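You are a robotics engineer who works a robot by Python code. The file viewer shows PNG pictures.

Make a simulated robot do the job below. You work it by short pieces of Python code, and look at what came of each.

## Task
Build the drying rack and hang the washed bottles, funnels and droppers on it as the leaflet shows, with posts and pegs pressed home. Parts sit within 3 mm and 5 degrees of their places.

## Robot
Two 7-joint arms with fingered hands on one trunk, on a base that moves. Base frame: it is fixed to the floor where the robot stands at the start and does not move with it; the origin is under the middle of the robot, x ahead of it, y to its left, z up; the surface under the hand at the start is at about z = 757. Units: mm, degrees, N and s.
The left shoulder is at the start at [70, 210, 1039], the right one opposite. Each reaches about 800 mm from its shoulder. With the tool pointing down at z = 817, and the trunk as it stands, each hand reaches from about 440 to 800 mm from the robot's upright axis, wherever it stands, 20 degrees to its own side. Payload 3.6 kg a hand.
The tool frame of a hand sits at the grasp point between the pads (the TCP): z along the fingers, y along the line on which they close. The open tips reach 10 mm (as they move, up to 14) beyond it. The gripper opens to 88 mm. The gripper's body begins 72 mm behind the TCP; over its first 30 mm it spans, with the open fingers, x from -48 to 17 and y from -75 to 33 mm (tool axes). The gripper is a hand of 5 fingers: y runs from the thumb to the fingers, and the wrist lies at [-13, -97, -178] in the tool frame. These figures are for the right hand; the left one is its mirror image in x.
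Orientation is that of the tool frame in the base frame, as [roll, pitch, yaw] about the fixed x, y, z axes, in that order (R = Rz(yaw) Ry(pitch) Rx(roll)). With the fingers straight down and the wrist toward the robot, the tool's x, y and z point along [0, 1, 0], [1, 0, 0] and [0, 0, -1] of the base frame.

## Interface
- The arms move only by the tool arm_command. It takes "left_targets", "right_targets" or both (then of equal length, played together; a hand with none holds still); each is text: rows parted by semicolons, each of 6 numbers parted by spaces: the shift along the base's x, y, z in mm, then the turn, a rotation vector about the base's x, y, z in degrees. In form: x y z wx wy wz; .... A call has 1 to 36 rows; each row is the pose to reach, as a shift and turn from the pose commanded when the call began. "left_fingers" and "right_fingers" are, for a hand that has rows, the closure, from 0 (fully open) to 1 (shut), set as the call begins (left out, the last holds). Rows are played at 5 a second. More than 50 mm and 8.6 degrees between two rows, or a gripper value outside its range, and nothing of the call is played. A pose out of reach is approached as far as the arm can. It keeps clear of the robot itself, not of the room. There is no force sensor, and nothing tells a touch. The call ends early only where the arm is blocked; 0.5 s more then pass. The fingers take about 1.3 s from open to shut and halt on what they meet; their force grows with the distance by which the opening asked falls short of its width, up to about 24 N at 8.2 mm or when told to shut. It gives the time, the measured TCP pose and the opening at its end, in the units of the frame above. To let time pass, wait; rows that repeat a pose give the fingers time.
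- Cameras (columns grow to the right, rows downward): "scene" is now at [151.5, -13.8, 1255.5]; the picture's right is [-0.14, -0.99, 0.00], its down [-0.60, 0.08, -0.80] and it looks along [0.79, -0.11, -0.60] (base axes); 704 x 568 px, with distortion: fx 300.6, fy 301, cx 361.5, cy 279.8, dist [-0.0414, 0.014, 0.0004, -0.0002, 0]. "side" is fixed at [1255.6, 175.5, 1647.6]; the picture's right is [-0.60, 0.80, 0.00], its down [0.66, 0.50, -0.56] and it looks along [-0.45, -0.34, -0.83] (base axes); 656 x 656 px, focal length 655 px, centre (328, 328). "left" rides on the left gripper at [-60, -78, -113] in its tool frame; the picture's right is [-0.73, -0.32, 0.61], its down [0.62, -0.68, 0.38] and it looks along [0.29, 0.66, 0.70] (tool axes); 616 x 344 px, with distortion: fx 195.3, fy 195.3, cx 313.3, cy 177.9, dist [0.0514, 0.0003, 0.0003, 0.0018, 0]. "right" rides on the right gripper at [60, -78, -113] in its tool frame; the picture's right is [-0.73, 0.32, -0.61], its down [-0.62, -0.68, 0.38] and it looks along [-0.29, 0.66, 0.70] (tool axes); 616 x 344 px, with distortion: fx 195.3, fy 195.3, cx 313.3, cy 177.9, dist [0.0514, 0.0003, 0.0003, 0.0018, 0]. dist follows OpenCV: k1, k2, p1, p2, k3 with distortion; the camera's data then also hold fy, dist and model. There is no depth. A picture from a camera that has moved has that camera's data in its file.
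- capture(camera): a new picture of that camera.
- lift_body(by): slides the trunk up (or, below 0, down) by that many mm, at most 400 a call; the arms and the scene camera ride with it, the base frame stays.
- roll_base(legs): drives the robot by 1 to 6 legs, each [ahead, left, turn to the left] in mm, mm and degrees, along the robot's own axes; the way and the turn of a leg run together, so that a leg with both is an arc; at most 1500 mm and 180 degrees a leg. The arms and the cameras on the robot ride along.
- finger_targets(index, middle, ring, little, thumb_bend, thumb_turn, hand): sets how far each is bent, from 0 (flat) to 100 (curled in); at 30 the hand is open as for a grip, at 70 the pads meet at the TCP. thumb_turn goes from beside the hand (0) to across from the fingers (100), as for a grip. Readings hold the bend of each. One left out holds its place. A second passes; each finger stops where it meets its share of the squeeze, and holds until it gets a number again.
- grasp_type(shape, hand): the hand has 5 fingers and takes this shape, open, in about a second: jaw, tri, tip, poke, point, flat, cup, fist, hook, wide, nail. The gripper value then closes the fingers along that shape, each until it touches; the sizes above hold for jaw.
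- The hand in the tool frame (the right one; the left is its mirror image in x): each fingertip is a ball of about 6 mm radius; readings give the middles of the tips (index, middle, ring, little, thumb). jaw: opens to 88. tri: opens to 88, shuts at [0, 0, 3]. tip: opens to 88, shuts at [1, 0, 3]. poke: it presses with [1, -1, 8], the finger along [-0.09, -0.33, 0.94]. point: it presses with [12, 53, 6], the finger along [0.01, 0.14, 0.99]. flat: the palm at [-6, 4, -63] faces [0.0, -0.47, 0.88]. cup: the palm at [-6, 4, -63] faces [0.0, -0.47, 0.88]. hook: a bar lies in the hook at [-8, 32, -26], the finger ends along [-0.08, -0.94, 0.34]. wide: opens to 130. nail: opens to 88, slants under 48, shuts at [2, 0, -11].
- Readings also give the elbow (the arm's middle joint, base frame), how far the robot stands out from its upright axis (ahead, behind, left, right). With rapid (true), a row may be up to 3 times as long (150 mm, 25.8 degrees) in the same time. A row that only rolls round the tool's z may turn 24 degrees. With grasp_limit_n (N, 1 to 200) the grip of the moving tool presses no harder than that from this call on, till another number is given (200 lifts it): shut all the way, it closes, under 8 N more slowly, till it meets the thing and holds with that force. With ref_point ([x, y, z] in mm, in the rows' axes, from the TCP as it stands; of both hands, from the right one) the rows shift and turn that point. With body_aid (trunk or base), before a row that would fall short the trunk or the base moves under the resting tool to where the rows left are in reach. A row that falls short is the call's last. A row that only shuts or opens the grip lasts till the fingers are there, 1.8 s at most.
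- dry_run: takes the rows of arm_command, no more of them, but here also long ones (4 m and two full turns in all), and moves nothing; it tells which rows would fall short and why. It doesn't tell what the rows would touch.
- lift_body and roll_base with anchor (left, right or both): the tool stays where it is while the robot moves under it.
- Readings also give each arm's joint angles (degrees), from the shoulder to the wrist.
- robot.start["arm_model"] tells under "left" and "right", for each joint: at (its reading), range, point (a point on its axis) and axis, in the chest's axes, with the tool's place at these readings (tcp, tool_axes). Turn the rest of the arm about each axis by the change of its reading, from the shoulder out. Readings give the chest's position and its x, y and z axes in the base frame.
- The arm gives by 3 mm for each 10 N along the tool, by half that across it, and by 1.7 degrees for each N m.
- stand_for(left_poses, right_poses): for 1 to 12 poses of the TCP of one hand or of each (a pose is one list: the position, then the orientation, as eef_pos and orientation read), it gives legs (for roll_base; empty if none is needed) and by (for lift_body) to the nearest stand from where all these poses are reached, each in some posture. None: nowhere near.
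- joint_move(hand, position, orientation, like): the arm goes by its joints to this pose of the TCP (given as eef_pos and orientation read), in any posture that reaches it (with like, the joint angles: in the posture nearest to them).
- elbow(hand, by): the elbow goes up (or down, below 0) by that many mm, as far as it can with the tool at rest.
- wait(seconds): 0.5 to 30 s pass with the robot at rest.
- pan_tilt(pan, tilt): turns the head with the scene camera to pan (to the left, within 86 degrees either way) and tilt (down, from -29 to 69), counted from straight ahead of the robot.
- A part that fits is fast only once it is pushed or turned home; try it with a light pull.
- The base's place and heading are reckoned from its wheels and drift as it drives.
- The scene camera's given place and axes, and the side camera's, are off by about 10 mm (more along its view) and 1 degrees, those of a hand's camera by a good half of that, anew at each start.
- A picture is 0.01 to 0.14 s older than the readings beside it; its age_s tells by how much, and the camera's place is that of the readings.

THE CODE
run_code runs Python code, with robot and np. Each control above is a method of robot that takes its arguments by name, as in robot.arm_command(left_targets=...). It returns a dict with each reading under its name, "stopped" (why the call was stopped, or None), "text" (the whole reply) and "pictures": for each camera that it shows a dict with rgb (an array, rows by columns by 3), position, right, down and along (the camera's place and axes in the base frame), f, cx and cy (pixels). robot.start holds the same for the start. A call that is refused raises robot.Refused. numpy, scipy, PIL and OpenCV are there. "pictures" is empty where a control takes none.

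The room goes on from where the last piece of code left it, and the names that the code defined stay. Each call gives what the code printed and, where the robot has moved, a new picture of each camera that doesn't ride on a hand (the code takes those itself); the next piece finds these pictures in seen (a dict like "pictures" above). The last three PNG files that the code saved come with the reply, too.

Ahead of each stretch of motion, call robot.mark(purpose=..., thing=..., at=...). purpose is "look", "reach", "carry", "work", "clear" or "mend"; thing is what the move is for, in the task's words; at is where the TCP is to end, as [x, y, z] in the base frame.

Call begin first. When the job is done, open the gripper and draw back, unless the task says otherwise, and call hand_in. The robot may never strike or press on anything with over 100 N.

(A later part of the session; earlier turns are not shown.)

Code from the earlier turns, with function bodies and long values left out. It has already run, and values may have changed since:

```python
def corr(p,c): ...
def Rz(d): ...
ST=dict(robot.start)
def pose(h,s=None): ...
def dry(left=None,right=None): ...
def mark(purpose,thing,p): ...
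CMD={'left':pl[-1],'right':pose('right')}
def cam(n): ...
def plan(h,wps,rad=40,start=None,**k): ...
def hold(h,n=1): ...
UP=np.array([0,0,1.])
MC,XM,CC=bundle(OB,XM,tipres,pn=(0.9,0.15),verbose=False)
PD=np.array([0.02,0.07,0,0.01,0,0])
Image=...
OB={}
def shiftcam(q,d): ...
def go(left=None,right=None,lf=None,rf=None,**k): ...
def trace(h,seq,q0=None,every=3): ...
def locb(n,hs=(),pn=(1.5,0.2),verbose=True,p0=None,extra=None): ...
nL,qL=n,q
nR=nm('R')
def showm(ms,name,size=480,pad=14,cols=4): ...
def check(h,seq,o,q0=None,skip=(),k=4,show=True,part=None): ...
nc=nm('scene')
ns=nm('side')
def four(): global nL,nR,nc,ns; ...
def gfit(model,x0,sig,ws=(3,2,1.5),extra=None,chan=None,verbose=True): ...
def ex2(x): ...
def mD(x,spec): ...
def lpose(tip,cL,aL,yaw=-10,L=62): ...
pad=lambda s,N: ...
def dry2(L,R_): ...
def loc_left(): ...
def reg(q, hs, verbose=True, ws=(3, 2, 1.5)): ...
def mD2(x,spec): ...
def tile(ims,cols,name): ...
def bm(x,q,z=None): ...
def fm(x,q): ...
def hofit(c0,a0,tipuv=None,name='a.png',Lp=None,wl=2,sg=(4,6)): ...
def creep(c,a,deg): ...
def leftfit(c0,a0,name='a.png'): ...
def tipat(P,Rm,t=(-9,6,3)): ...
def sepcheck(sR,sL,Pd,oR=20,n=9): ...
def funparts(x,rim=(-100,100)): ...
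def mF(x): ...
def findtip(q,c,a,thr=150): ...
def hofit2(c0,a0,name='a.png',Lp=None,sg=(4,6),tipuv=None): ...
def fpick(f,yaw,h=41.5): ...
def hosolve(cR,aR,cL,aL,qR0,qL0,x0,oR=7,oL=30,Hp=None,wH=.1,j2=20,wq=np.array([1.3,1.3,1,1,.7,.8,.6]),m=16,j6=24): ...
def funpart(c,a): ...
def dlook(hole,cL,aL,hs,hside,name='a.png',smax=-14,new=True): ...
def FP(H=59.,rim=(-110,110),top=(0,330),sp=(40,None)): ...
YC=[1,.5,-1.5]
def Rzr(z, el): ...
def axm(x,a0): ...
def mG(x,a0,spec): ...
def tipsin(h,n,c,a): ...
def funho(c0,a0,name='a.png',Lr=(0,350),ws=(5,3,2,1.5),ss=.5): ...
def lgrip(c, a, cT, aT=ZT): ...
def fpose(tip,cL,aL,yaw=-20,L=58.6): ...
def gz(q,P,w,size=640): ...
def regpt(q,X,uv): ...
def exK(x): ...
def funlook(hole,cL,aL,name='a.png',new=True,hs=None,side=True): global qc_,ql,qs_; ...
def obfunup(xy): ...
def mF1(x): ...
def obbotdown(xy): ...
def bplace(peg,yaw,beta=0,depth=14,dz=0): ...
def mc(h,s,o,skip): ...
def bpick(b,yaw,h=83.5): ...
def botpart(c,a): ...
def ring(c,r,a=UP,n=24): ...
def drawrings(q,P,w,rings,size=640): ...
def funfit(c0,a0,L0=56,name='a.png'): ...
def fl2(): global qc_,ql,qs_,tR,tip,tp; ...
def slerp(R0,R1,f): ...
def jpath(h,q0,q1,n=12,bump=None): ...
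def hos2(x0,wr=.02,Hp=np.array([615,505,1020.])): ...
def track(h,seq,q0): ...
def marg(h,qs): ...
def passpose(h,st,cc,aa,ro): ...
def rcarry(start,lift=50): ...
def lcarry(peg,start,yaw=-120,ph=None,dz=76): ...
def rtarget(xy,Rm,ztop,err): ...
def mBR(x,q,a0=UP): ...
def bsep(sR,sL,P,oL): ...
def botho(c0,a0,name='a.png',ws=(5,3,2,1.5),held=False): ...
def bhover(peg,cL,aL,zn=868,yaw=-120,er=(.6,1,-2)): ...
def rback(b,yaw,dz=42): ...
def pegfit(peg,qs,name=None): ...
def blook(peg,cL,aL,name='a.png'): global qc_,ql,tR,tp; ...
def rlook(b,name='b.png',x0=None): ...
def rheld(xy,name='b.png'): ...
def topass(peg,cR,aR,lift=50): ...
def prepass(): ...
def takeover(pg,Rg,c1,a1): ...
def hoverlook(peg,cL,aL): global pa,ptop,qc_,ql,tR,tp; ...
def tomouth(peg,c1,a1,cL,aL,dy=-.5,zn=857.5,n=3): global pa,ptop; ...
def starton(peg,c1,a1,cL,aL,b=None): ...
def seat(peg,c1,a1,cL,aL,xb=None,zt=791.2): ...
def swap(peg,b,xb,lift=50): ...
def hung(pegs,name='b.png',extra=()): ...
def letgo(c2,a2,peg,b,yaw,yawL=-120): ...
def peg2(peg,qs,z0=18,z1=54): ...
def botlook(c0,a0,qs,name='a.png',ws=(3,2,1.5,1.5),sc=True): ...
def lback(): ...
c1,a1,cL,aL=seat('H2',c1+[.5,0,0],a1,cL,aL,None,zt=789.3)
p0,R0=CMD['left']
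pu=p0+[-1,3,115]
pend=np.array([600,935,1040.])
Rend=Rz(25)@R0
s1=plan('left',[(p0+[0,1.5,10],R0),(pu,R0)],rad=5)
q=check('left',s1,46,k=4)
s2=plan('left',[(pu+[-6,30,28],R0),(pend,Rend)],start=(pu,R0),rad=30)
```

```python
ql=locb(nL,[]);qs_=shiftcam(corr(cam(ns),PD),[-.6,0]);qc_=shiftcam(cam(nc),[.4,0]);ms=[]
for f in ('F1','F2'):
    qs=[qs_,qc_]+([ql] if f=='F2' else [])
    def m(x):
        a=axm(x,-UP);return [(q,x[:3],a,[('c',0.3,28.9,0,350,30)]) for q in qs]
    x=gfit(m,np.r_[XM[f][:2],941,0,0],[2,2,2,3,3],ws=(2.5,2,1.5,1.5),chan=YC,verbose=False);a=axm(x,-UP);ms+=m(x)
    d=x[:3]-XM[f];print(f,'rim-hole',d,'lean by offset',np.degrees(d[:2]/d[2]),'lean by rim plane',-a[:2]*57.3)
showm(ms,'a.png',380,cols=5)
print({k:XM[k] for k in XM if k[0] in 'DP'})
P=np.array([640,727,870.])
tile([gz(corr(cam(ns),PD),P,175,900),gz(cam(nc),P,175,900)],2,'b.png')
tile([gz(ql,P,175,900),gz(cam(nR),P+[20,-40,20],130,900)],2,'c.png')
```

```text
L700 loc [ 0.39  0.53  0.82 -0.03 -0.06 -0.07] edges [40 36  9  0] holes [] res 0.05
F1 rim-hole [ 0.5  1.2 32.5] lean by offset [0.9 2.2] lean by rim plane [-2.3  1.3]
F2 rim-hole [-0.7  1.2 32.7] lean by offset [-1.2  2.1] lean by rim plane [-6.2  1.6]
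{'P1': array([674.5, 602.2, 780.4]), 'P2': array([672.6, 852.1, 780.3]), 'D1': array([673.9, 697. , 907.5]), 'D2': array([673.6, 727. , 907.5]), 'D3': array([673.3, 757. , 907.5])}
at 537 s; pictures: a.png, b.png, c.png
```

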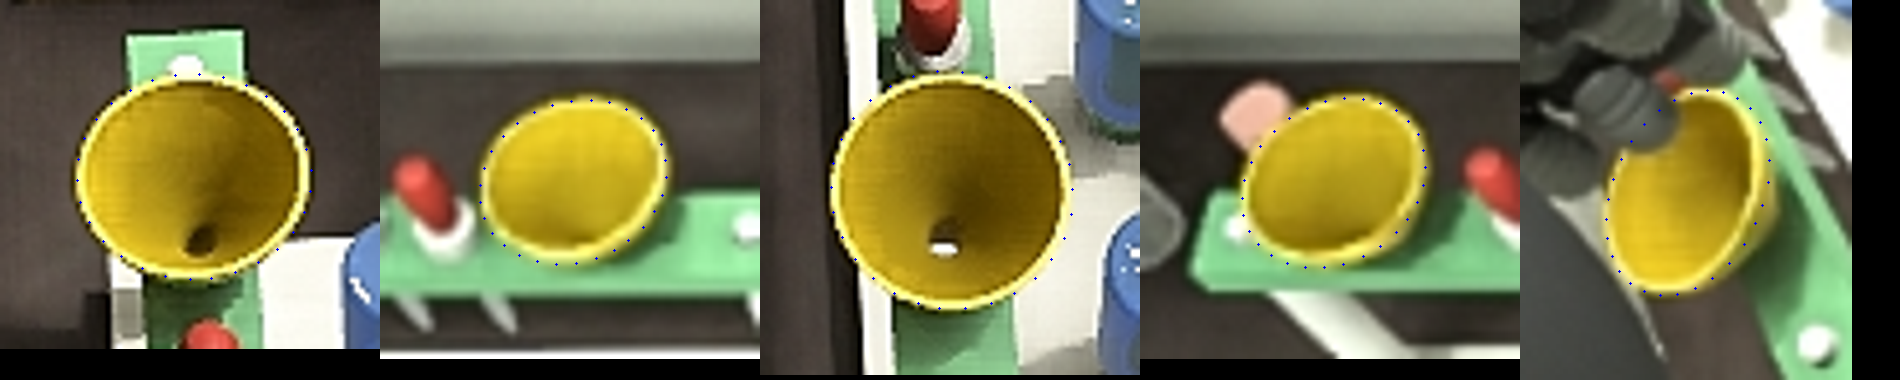

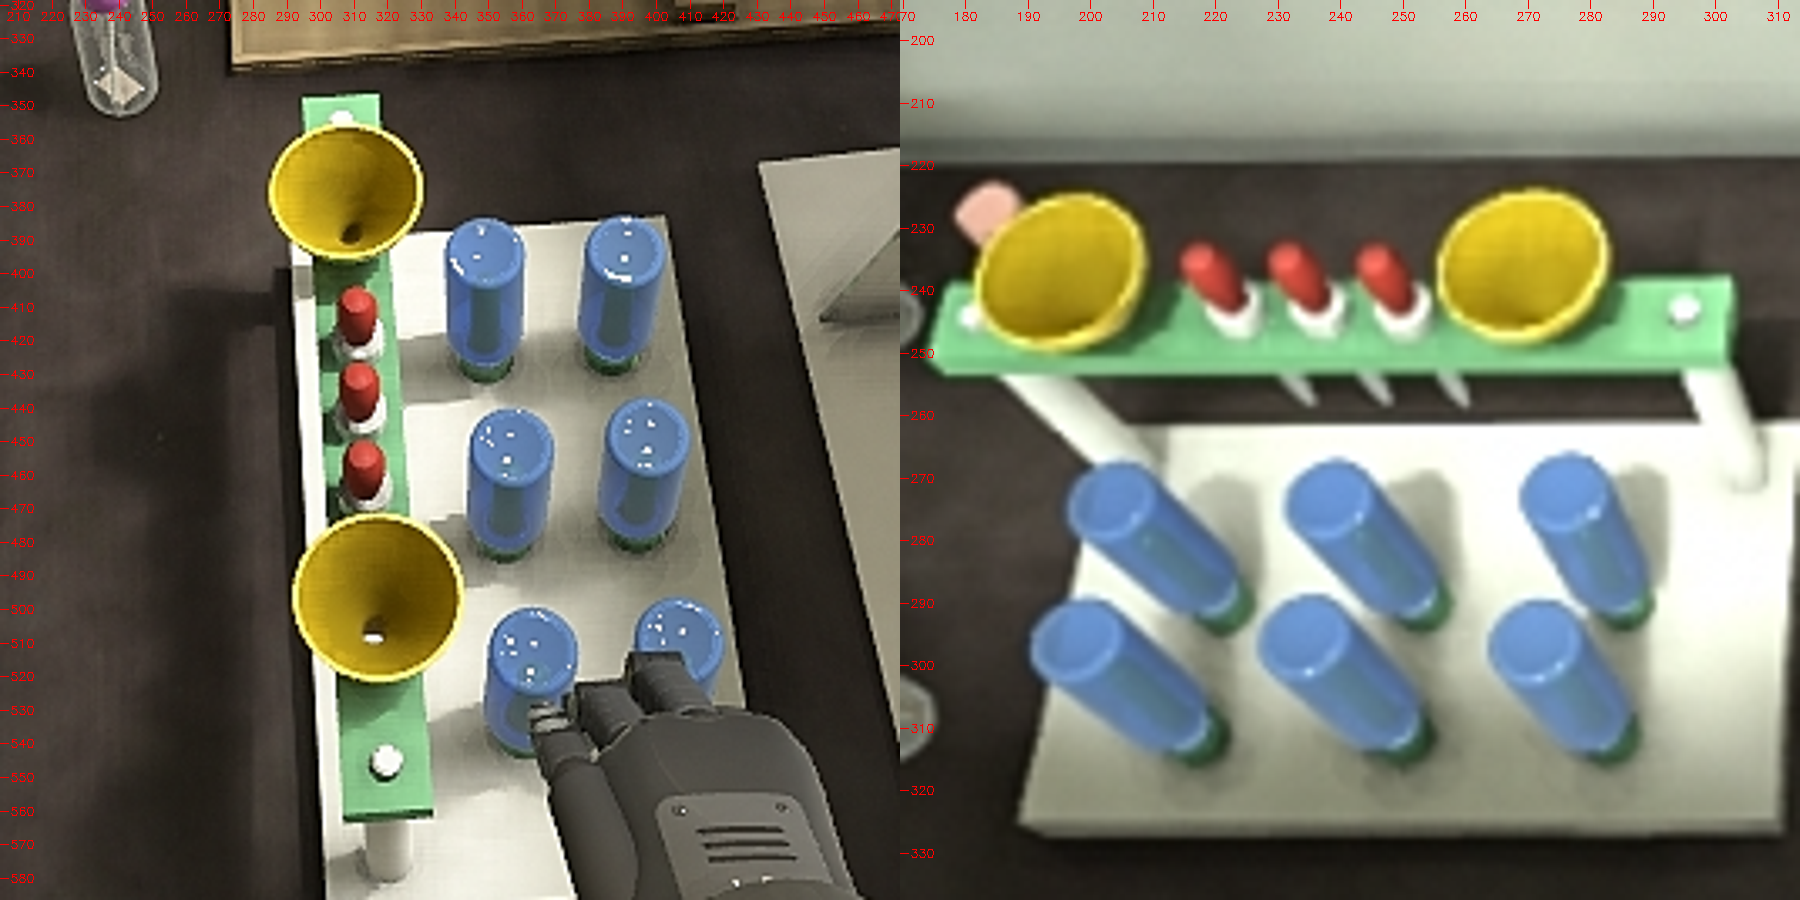

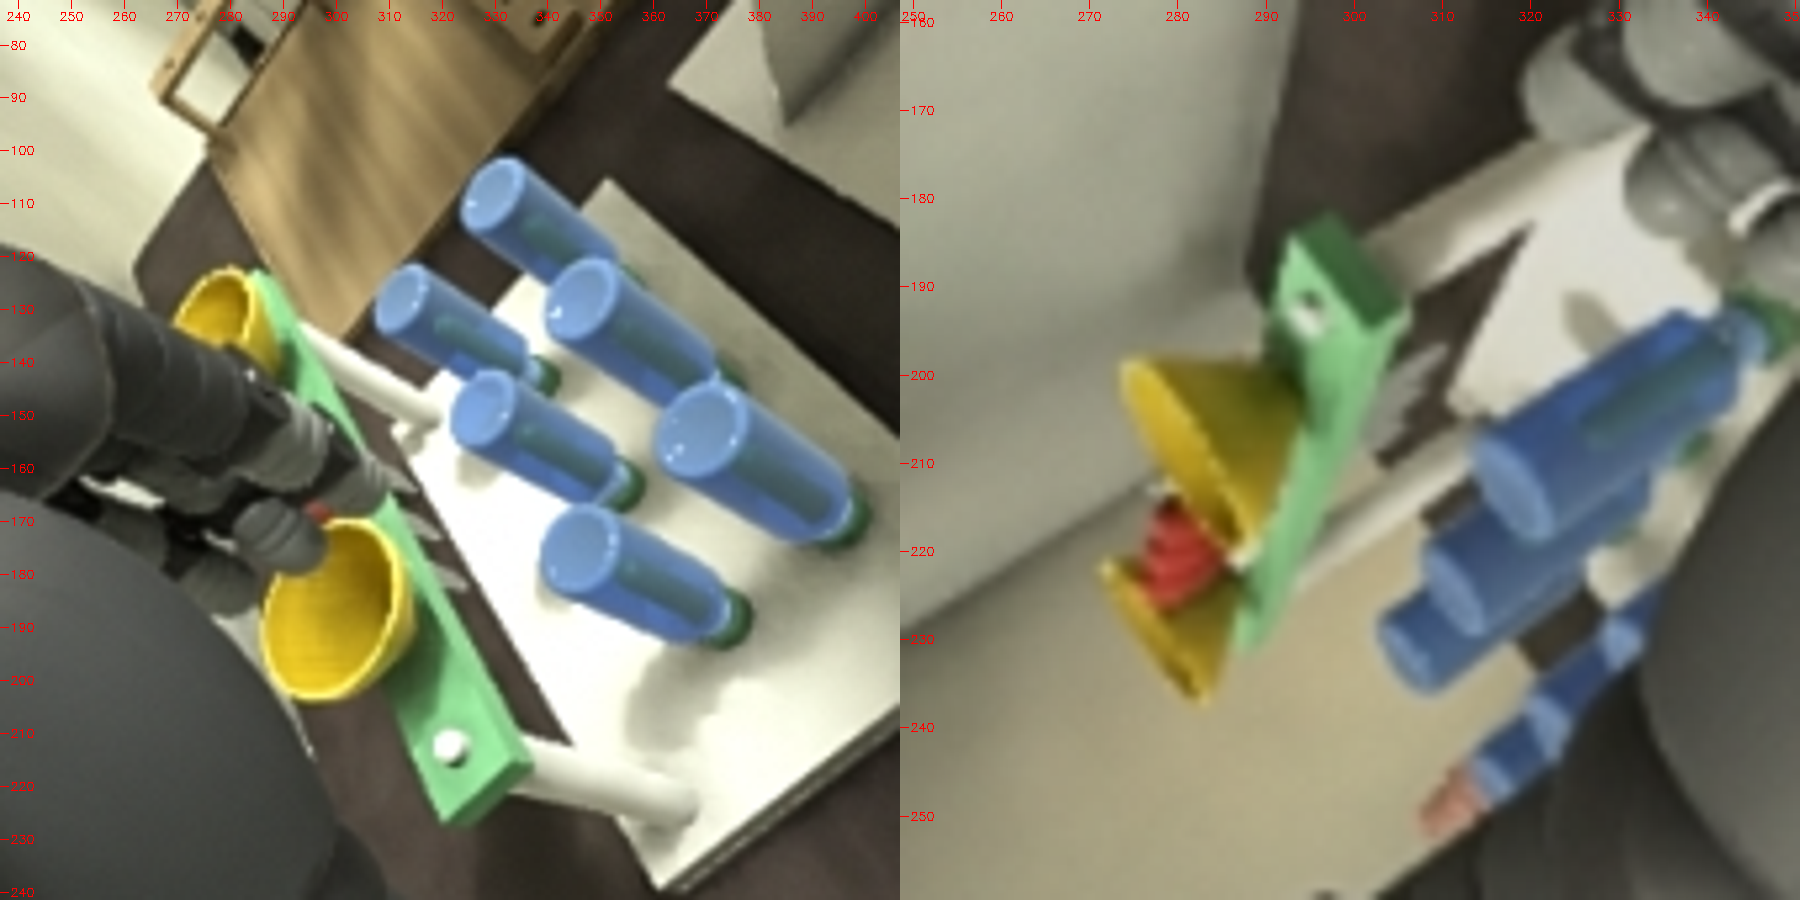

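```python
ims=[];qr=cam(nR)
for f in ('F1','F2'):
    def m(x): return [(qs_,x[:3],-UP,[('c',0.3,x[3],0,350,36)])]
    x=gfit(m,np.r_[XM[f][:2]+[0,1],940.2,28.9],[2,2,.01,.5],ws=(2,1.5,1.5),verbose=False);c=x[:3];print(f,'side rim',x,'minus hole',c[:2]-XM[f][:2])
    rs=[(ring(c,x[3],n=48),(0,0,255))]
    for t,col in ((0,(255,0,0)),(-6,(0,255,255))):
        a=np.array([-np.sin(np.radians(t)),0,-np.cos(np.radians(t))]);rs.append((ring(c+56*a,3.8,a,20),col))
    ims.append(drawrings(qs_,c+[0,0,-15],34,rs,600))
    rs=[]
    for t,col in ((0,(255,0,0)),(-6,(0,255,255))):
        a=np.array([-np.sin(np.radians(t)),0,-np.cos(np.radians(t))]);rs.append((ring(c,28.9,a,48),col))
    ims.append(drawrings(qr,c,50,rs,600))
    if f=='F2': ims.append(drawrings(ql,c,42,rs,600))
tile(ims,3,'a.png')
```

```text
F1 side rim [675.1 650.8 940.2  28.8] minus hole [0.8 1.8]
F2 side rim [673.9 806.7 940.2  27.6] minus hole [1.  1.7]
at 537 s; pictures: a.png
```

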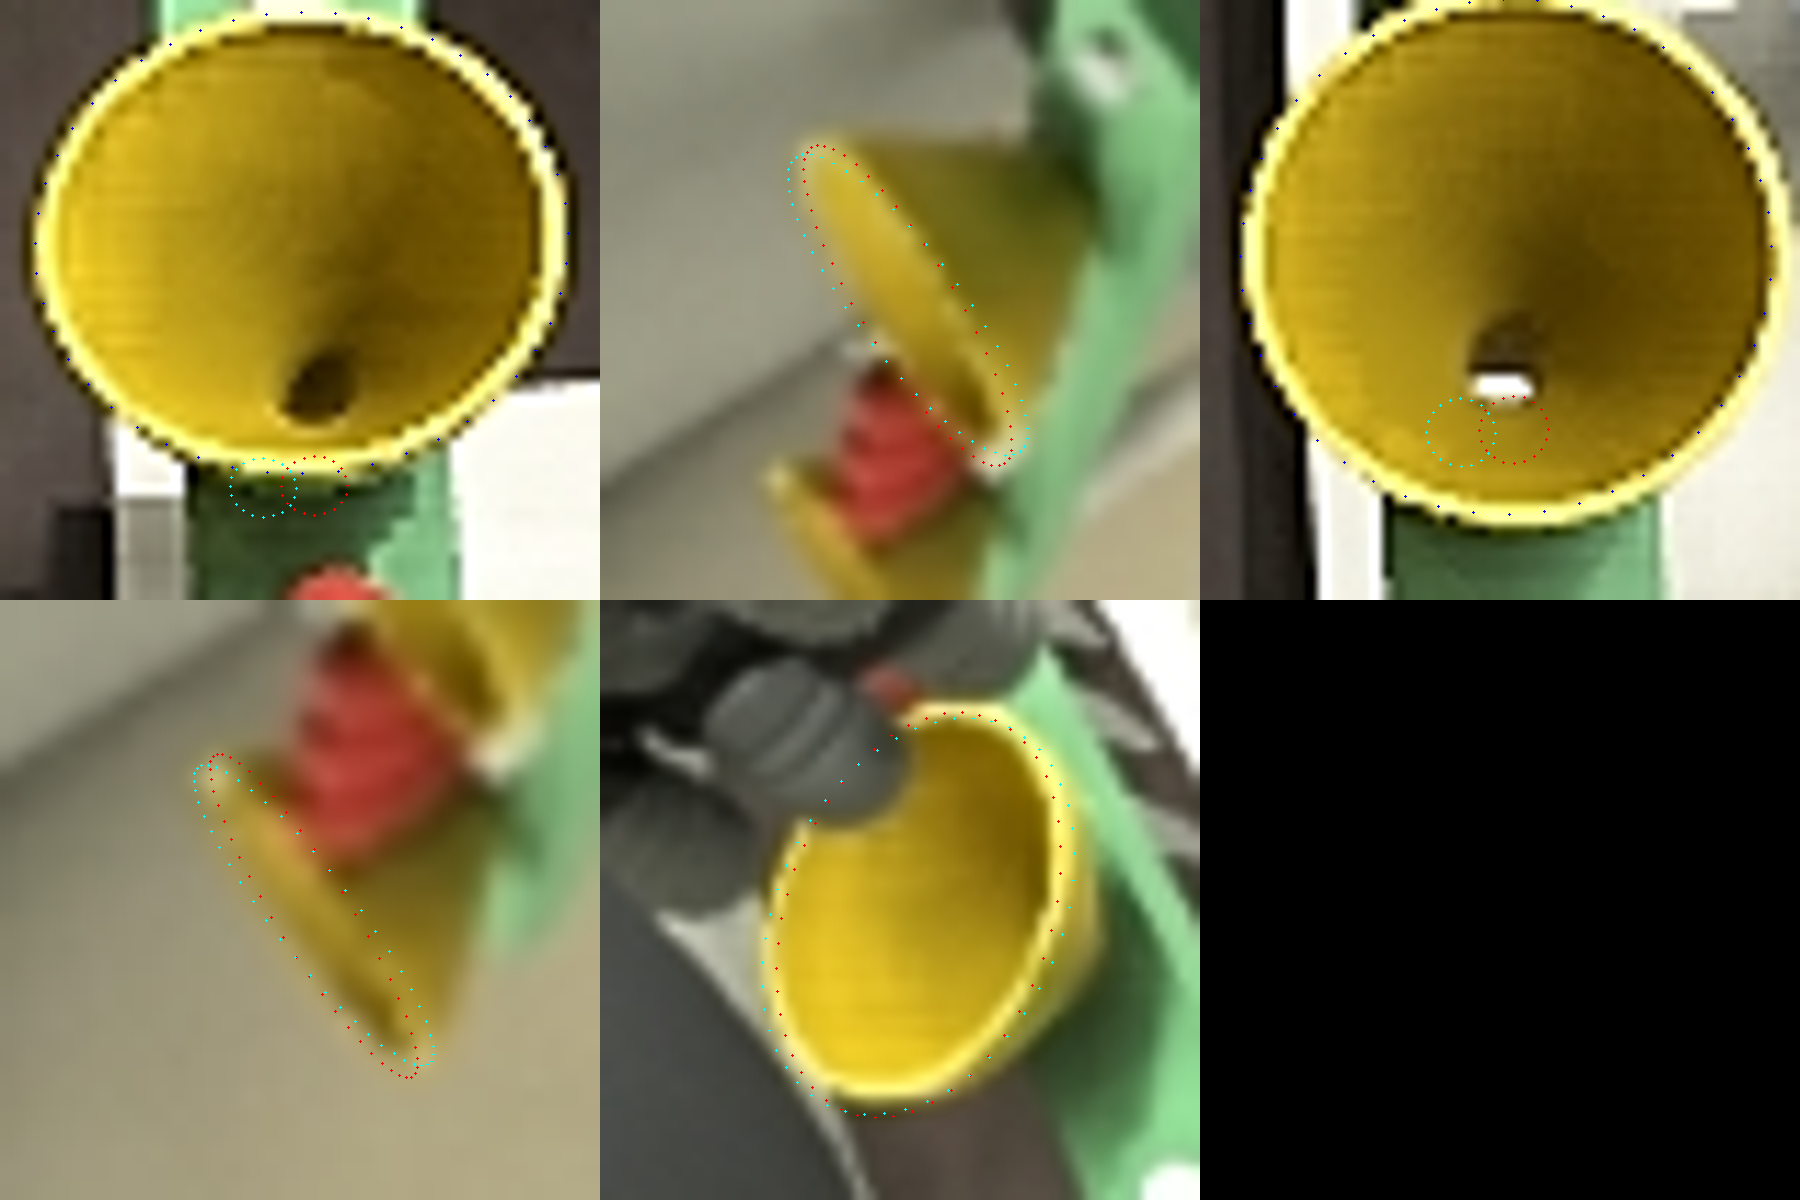

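```python
RC=[1.3,-.8,-.5];ms=[]
for d_ in ('D1','D2','D3'):
    def m(x):
        a=axm(x,UP);return [(q,np.r_[x[:2],907.5],a,[('s',24,x[2],36,x[2],5)]) for q in (qs_,qc_)]
    x=gfit(m,np.r_[XM[d_][:2],7.5,0,0],[1,1,1,.01,.01],ws=(2,1.5,1.5),chan=RC,verbose=False);ms+=m(x)
    print(d_,'bulb-hole at 30 mm up',x[:2]-XM[d_][:2],'r %.1f'%x[2])
showm(ms,'b.png',300,cols=6)
s0=robot.start['pictures']['side']['rgb'];s1=cam(ns)['rgb']
Image.fromarray(np.hstack([s0,s1])).save('a.png')
print(ST['left_opening'],ST['right_opening'],pose('left')[0],pose('right')[0])
```

```text
D1 bulb-hole at 30 mm up [-0.4  0.9] r 6.8
D2 bulb-hole at 30 mm up [0.8 0.6] r 6.8
D3 bulb-hole at 30 mm up [1.1 0.3] r 6.8
84.0 86.0 [ 598.5  935.5 1037.8] [ 580.2  360.8 1000.4]
at 537 s; pictures: b.png, a.png
```

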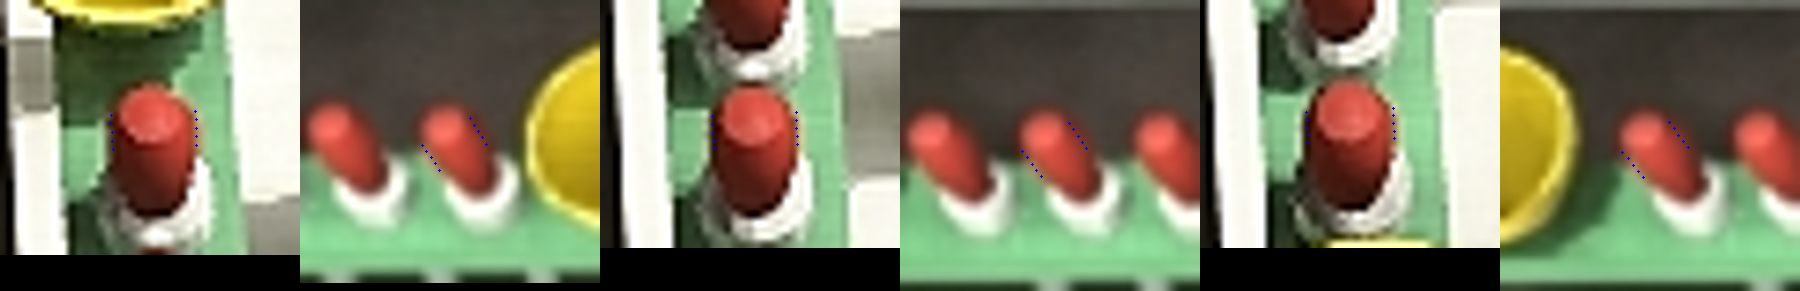

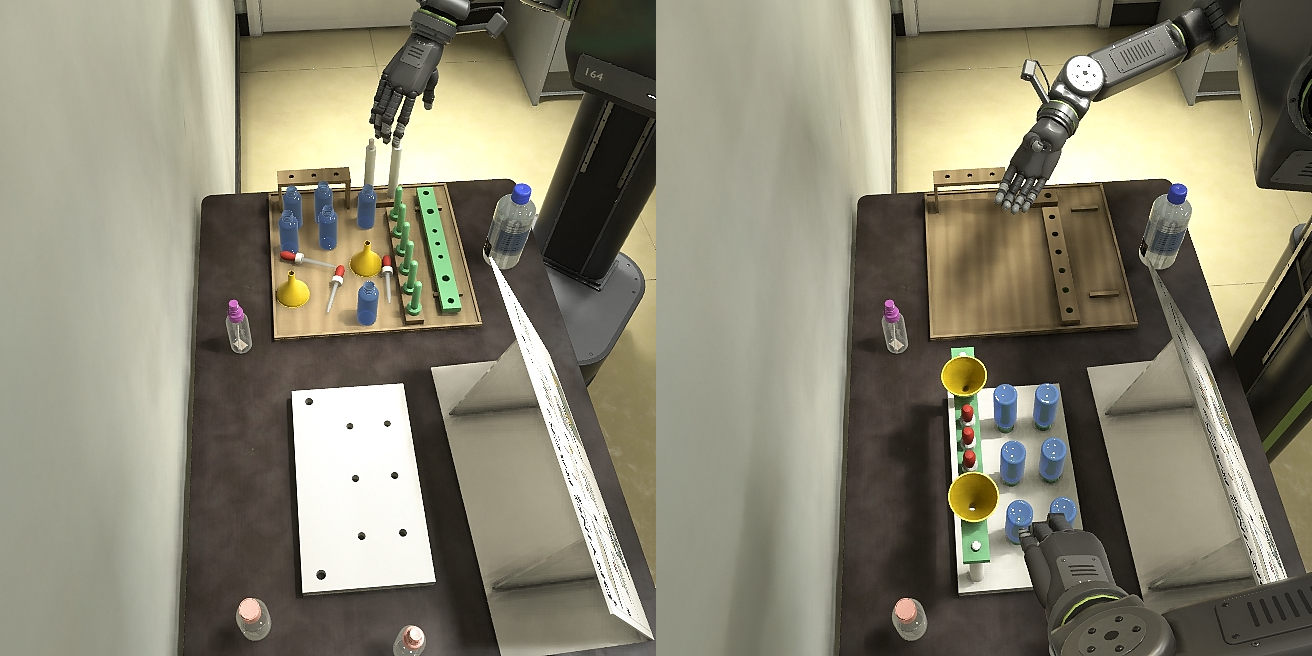

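Request:
hand_in()

```text
Handed in.
```

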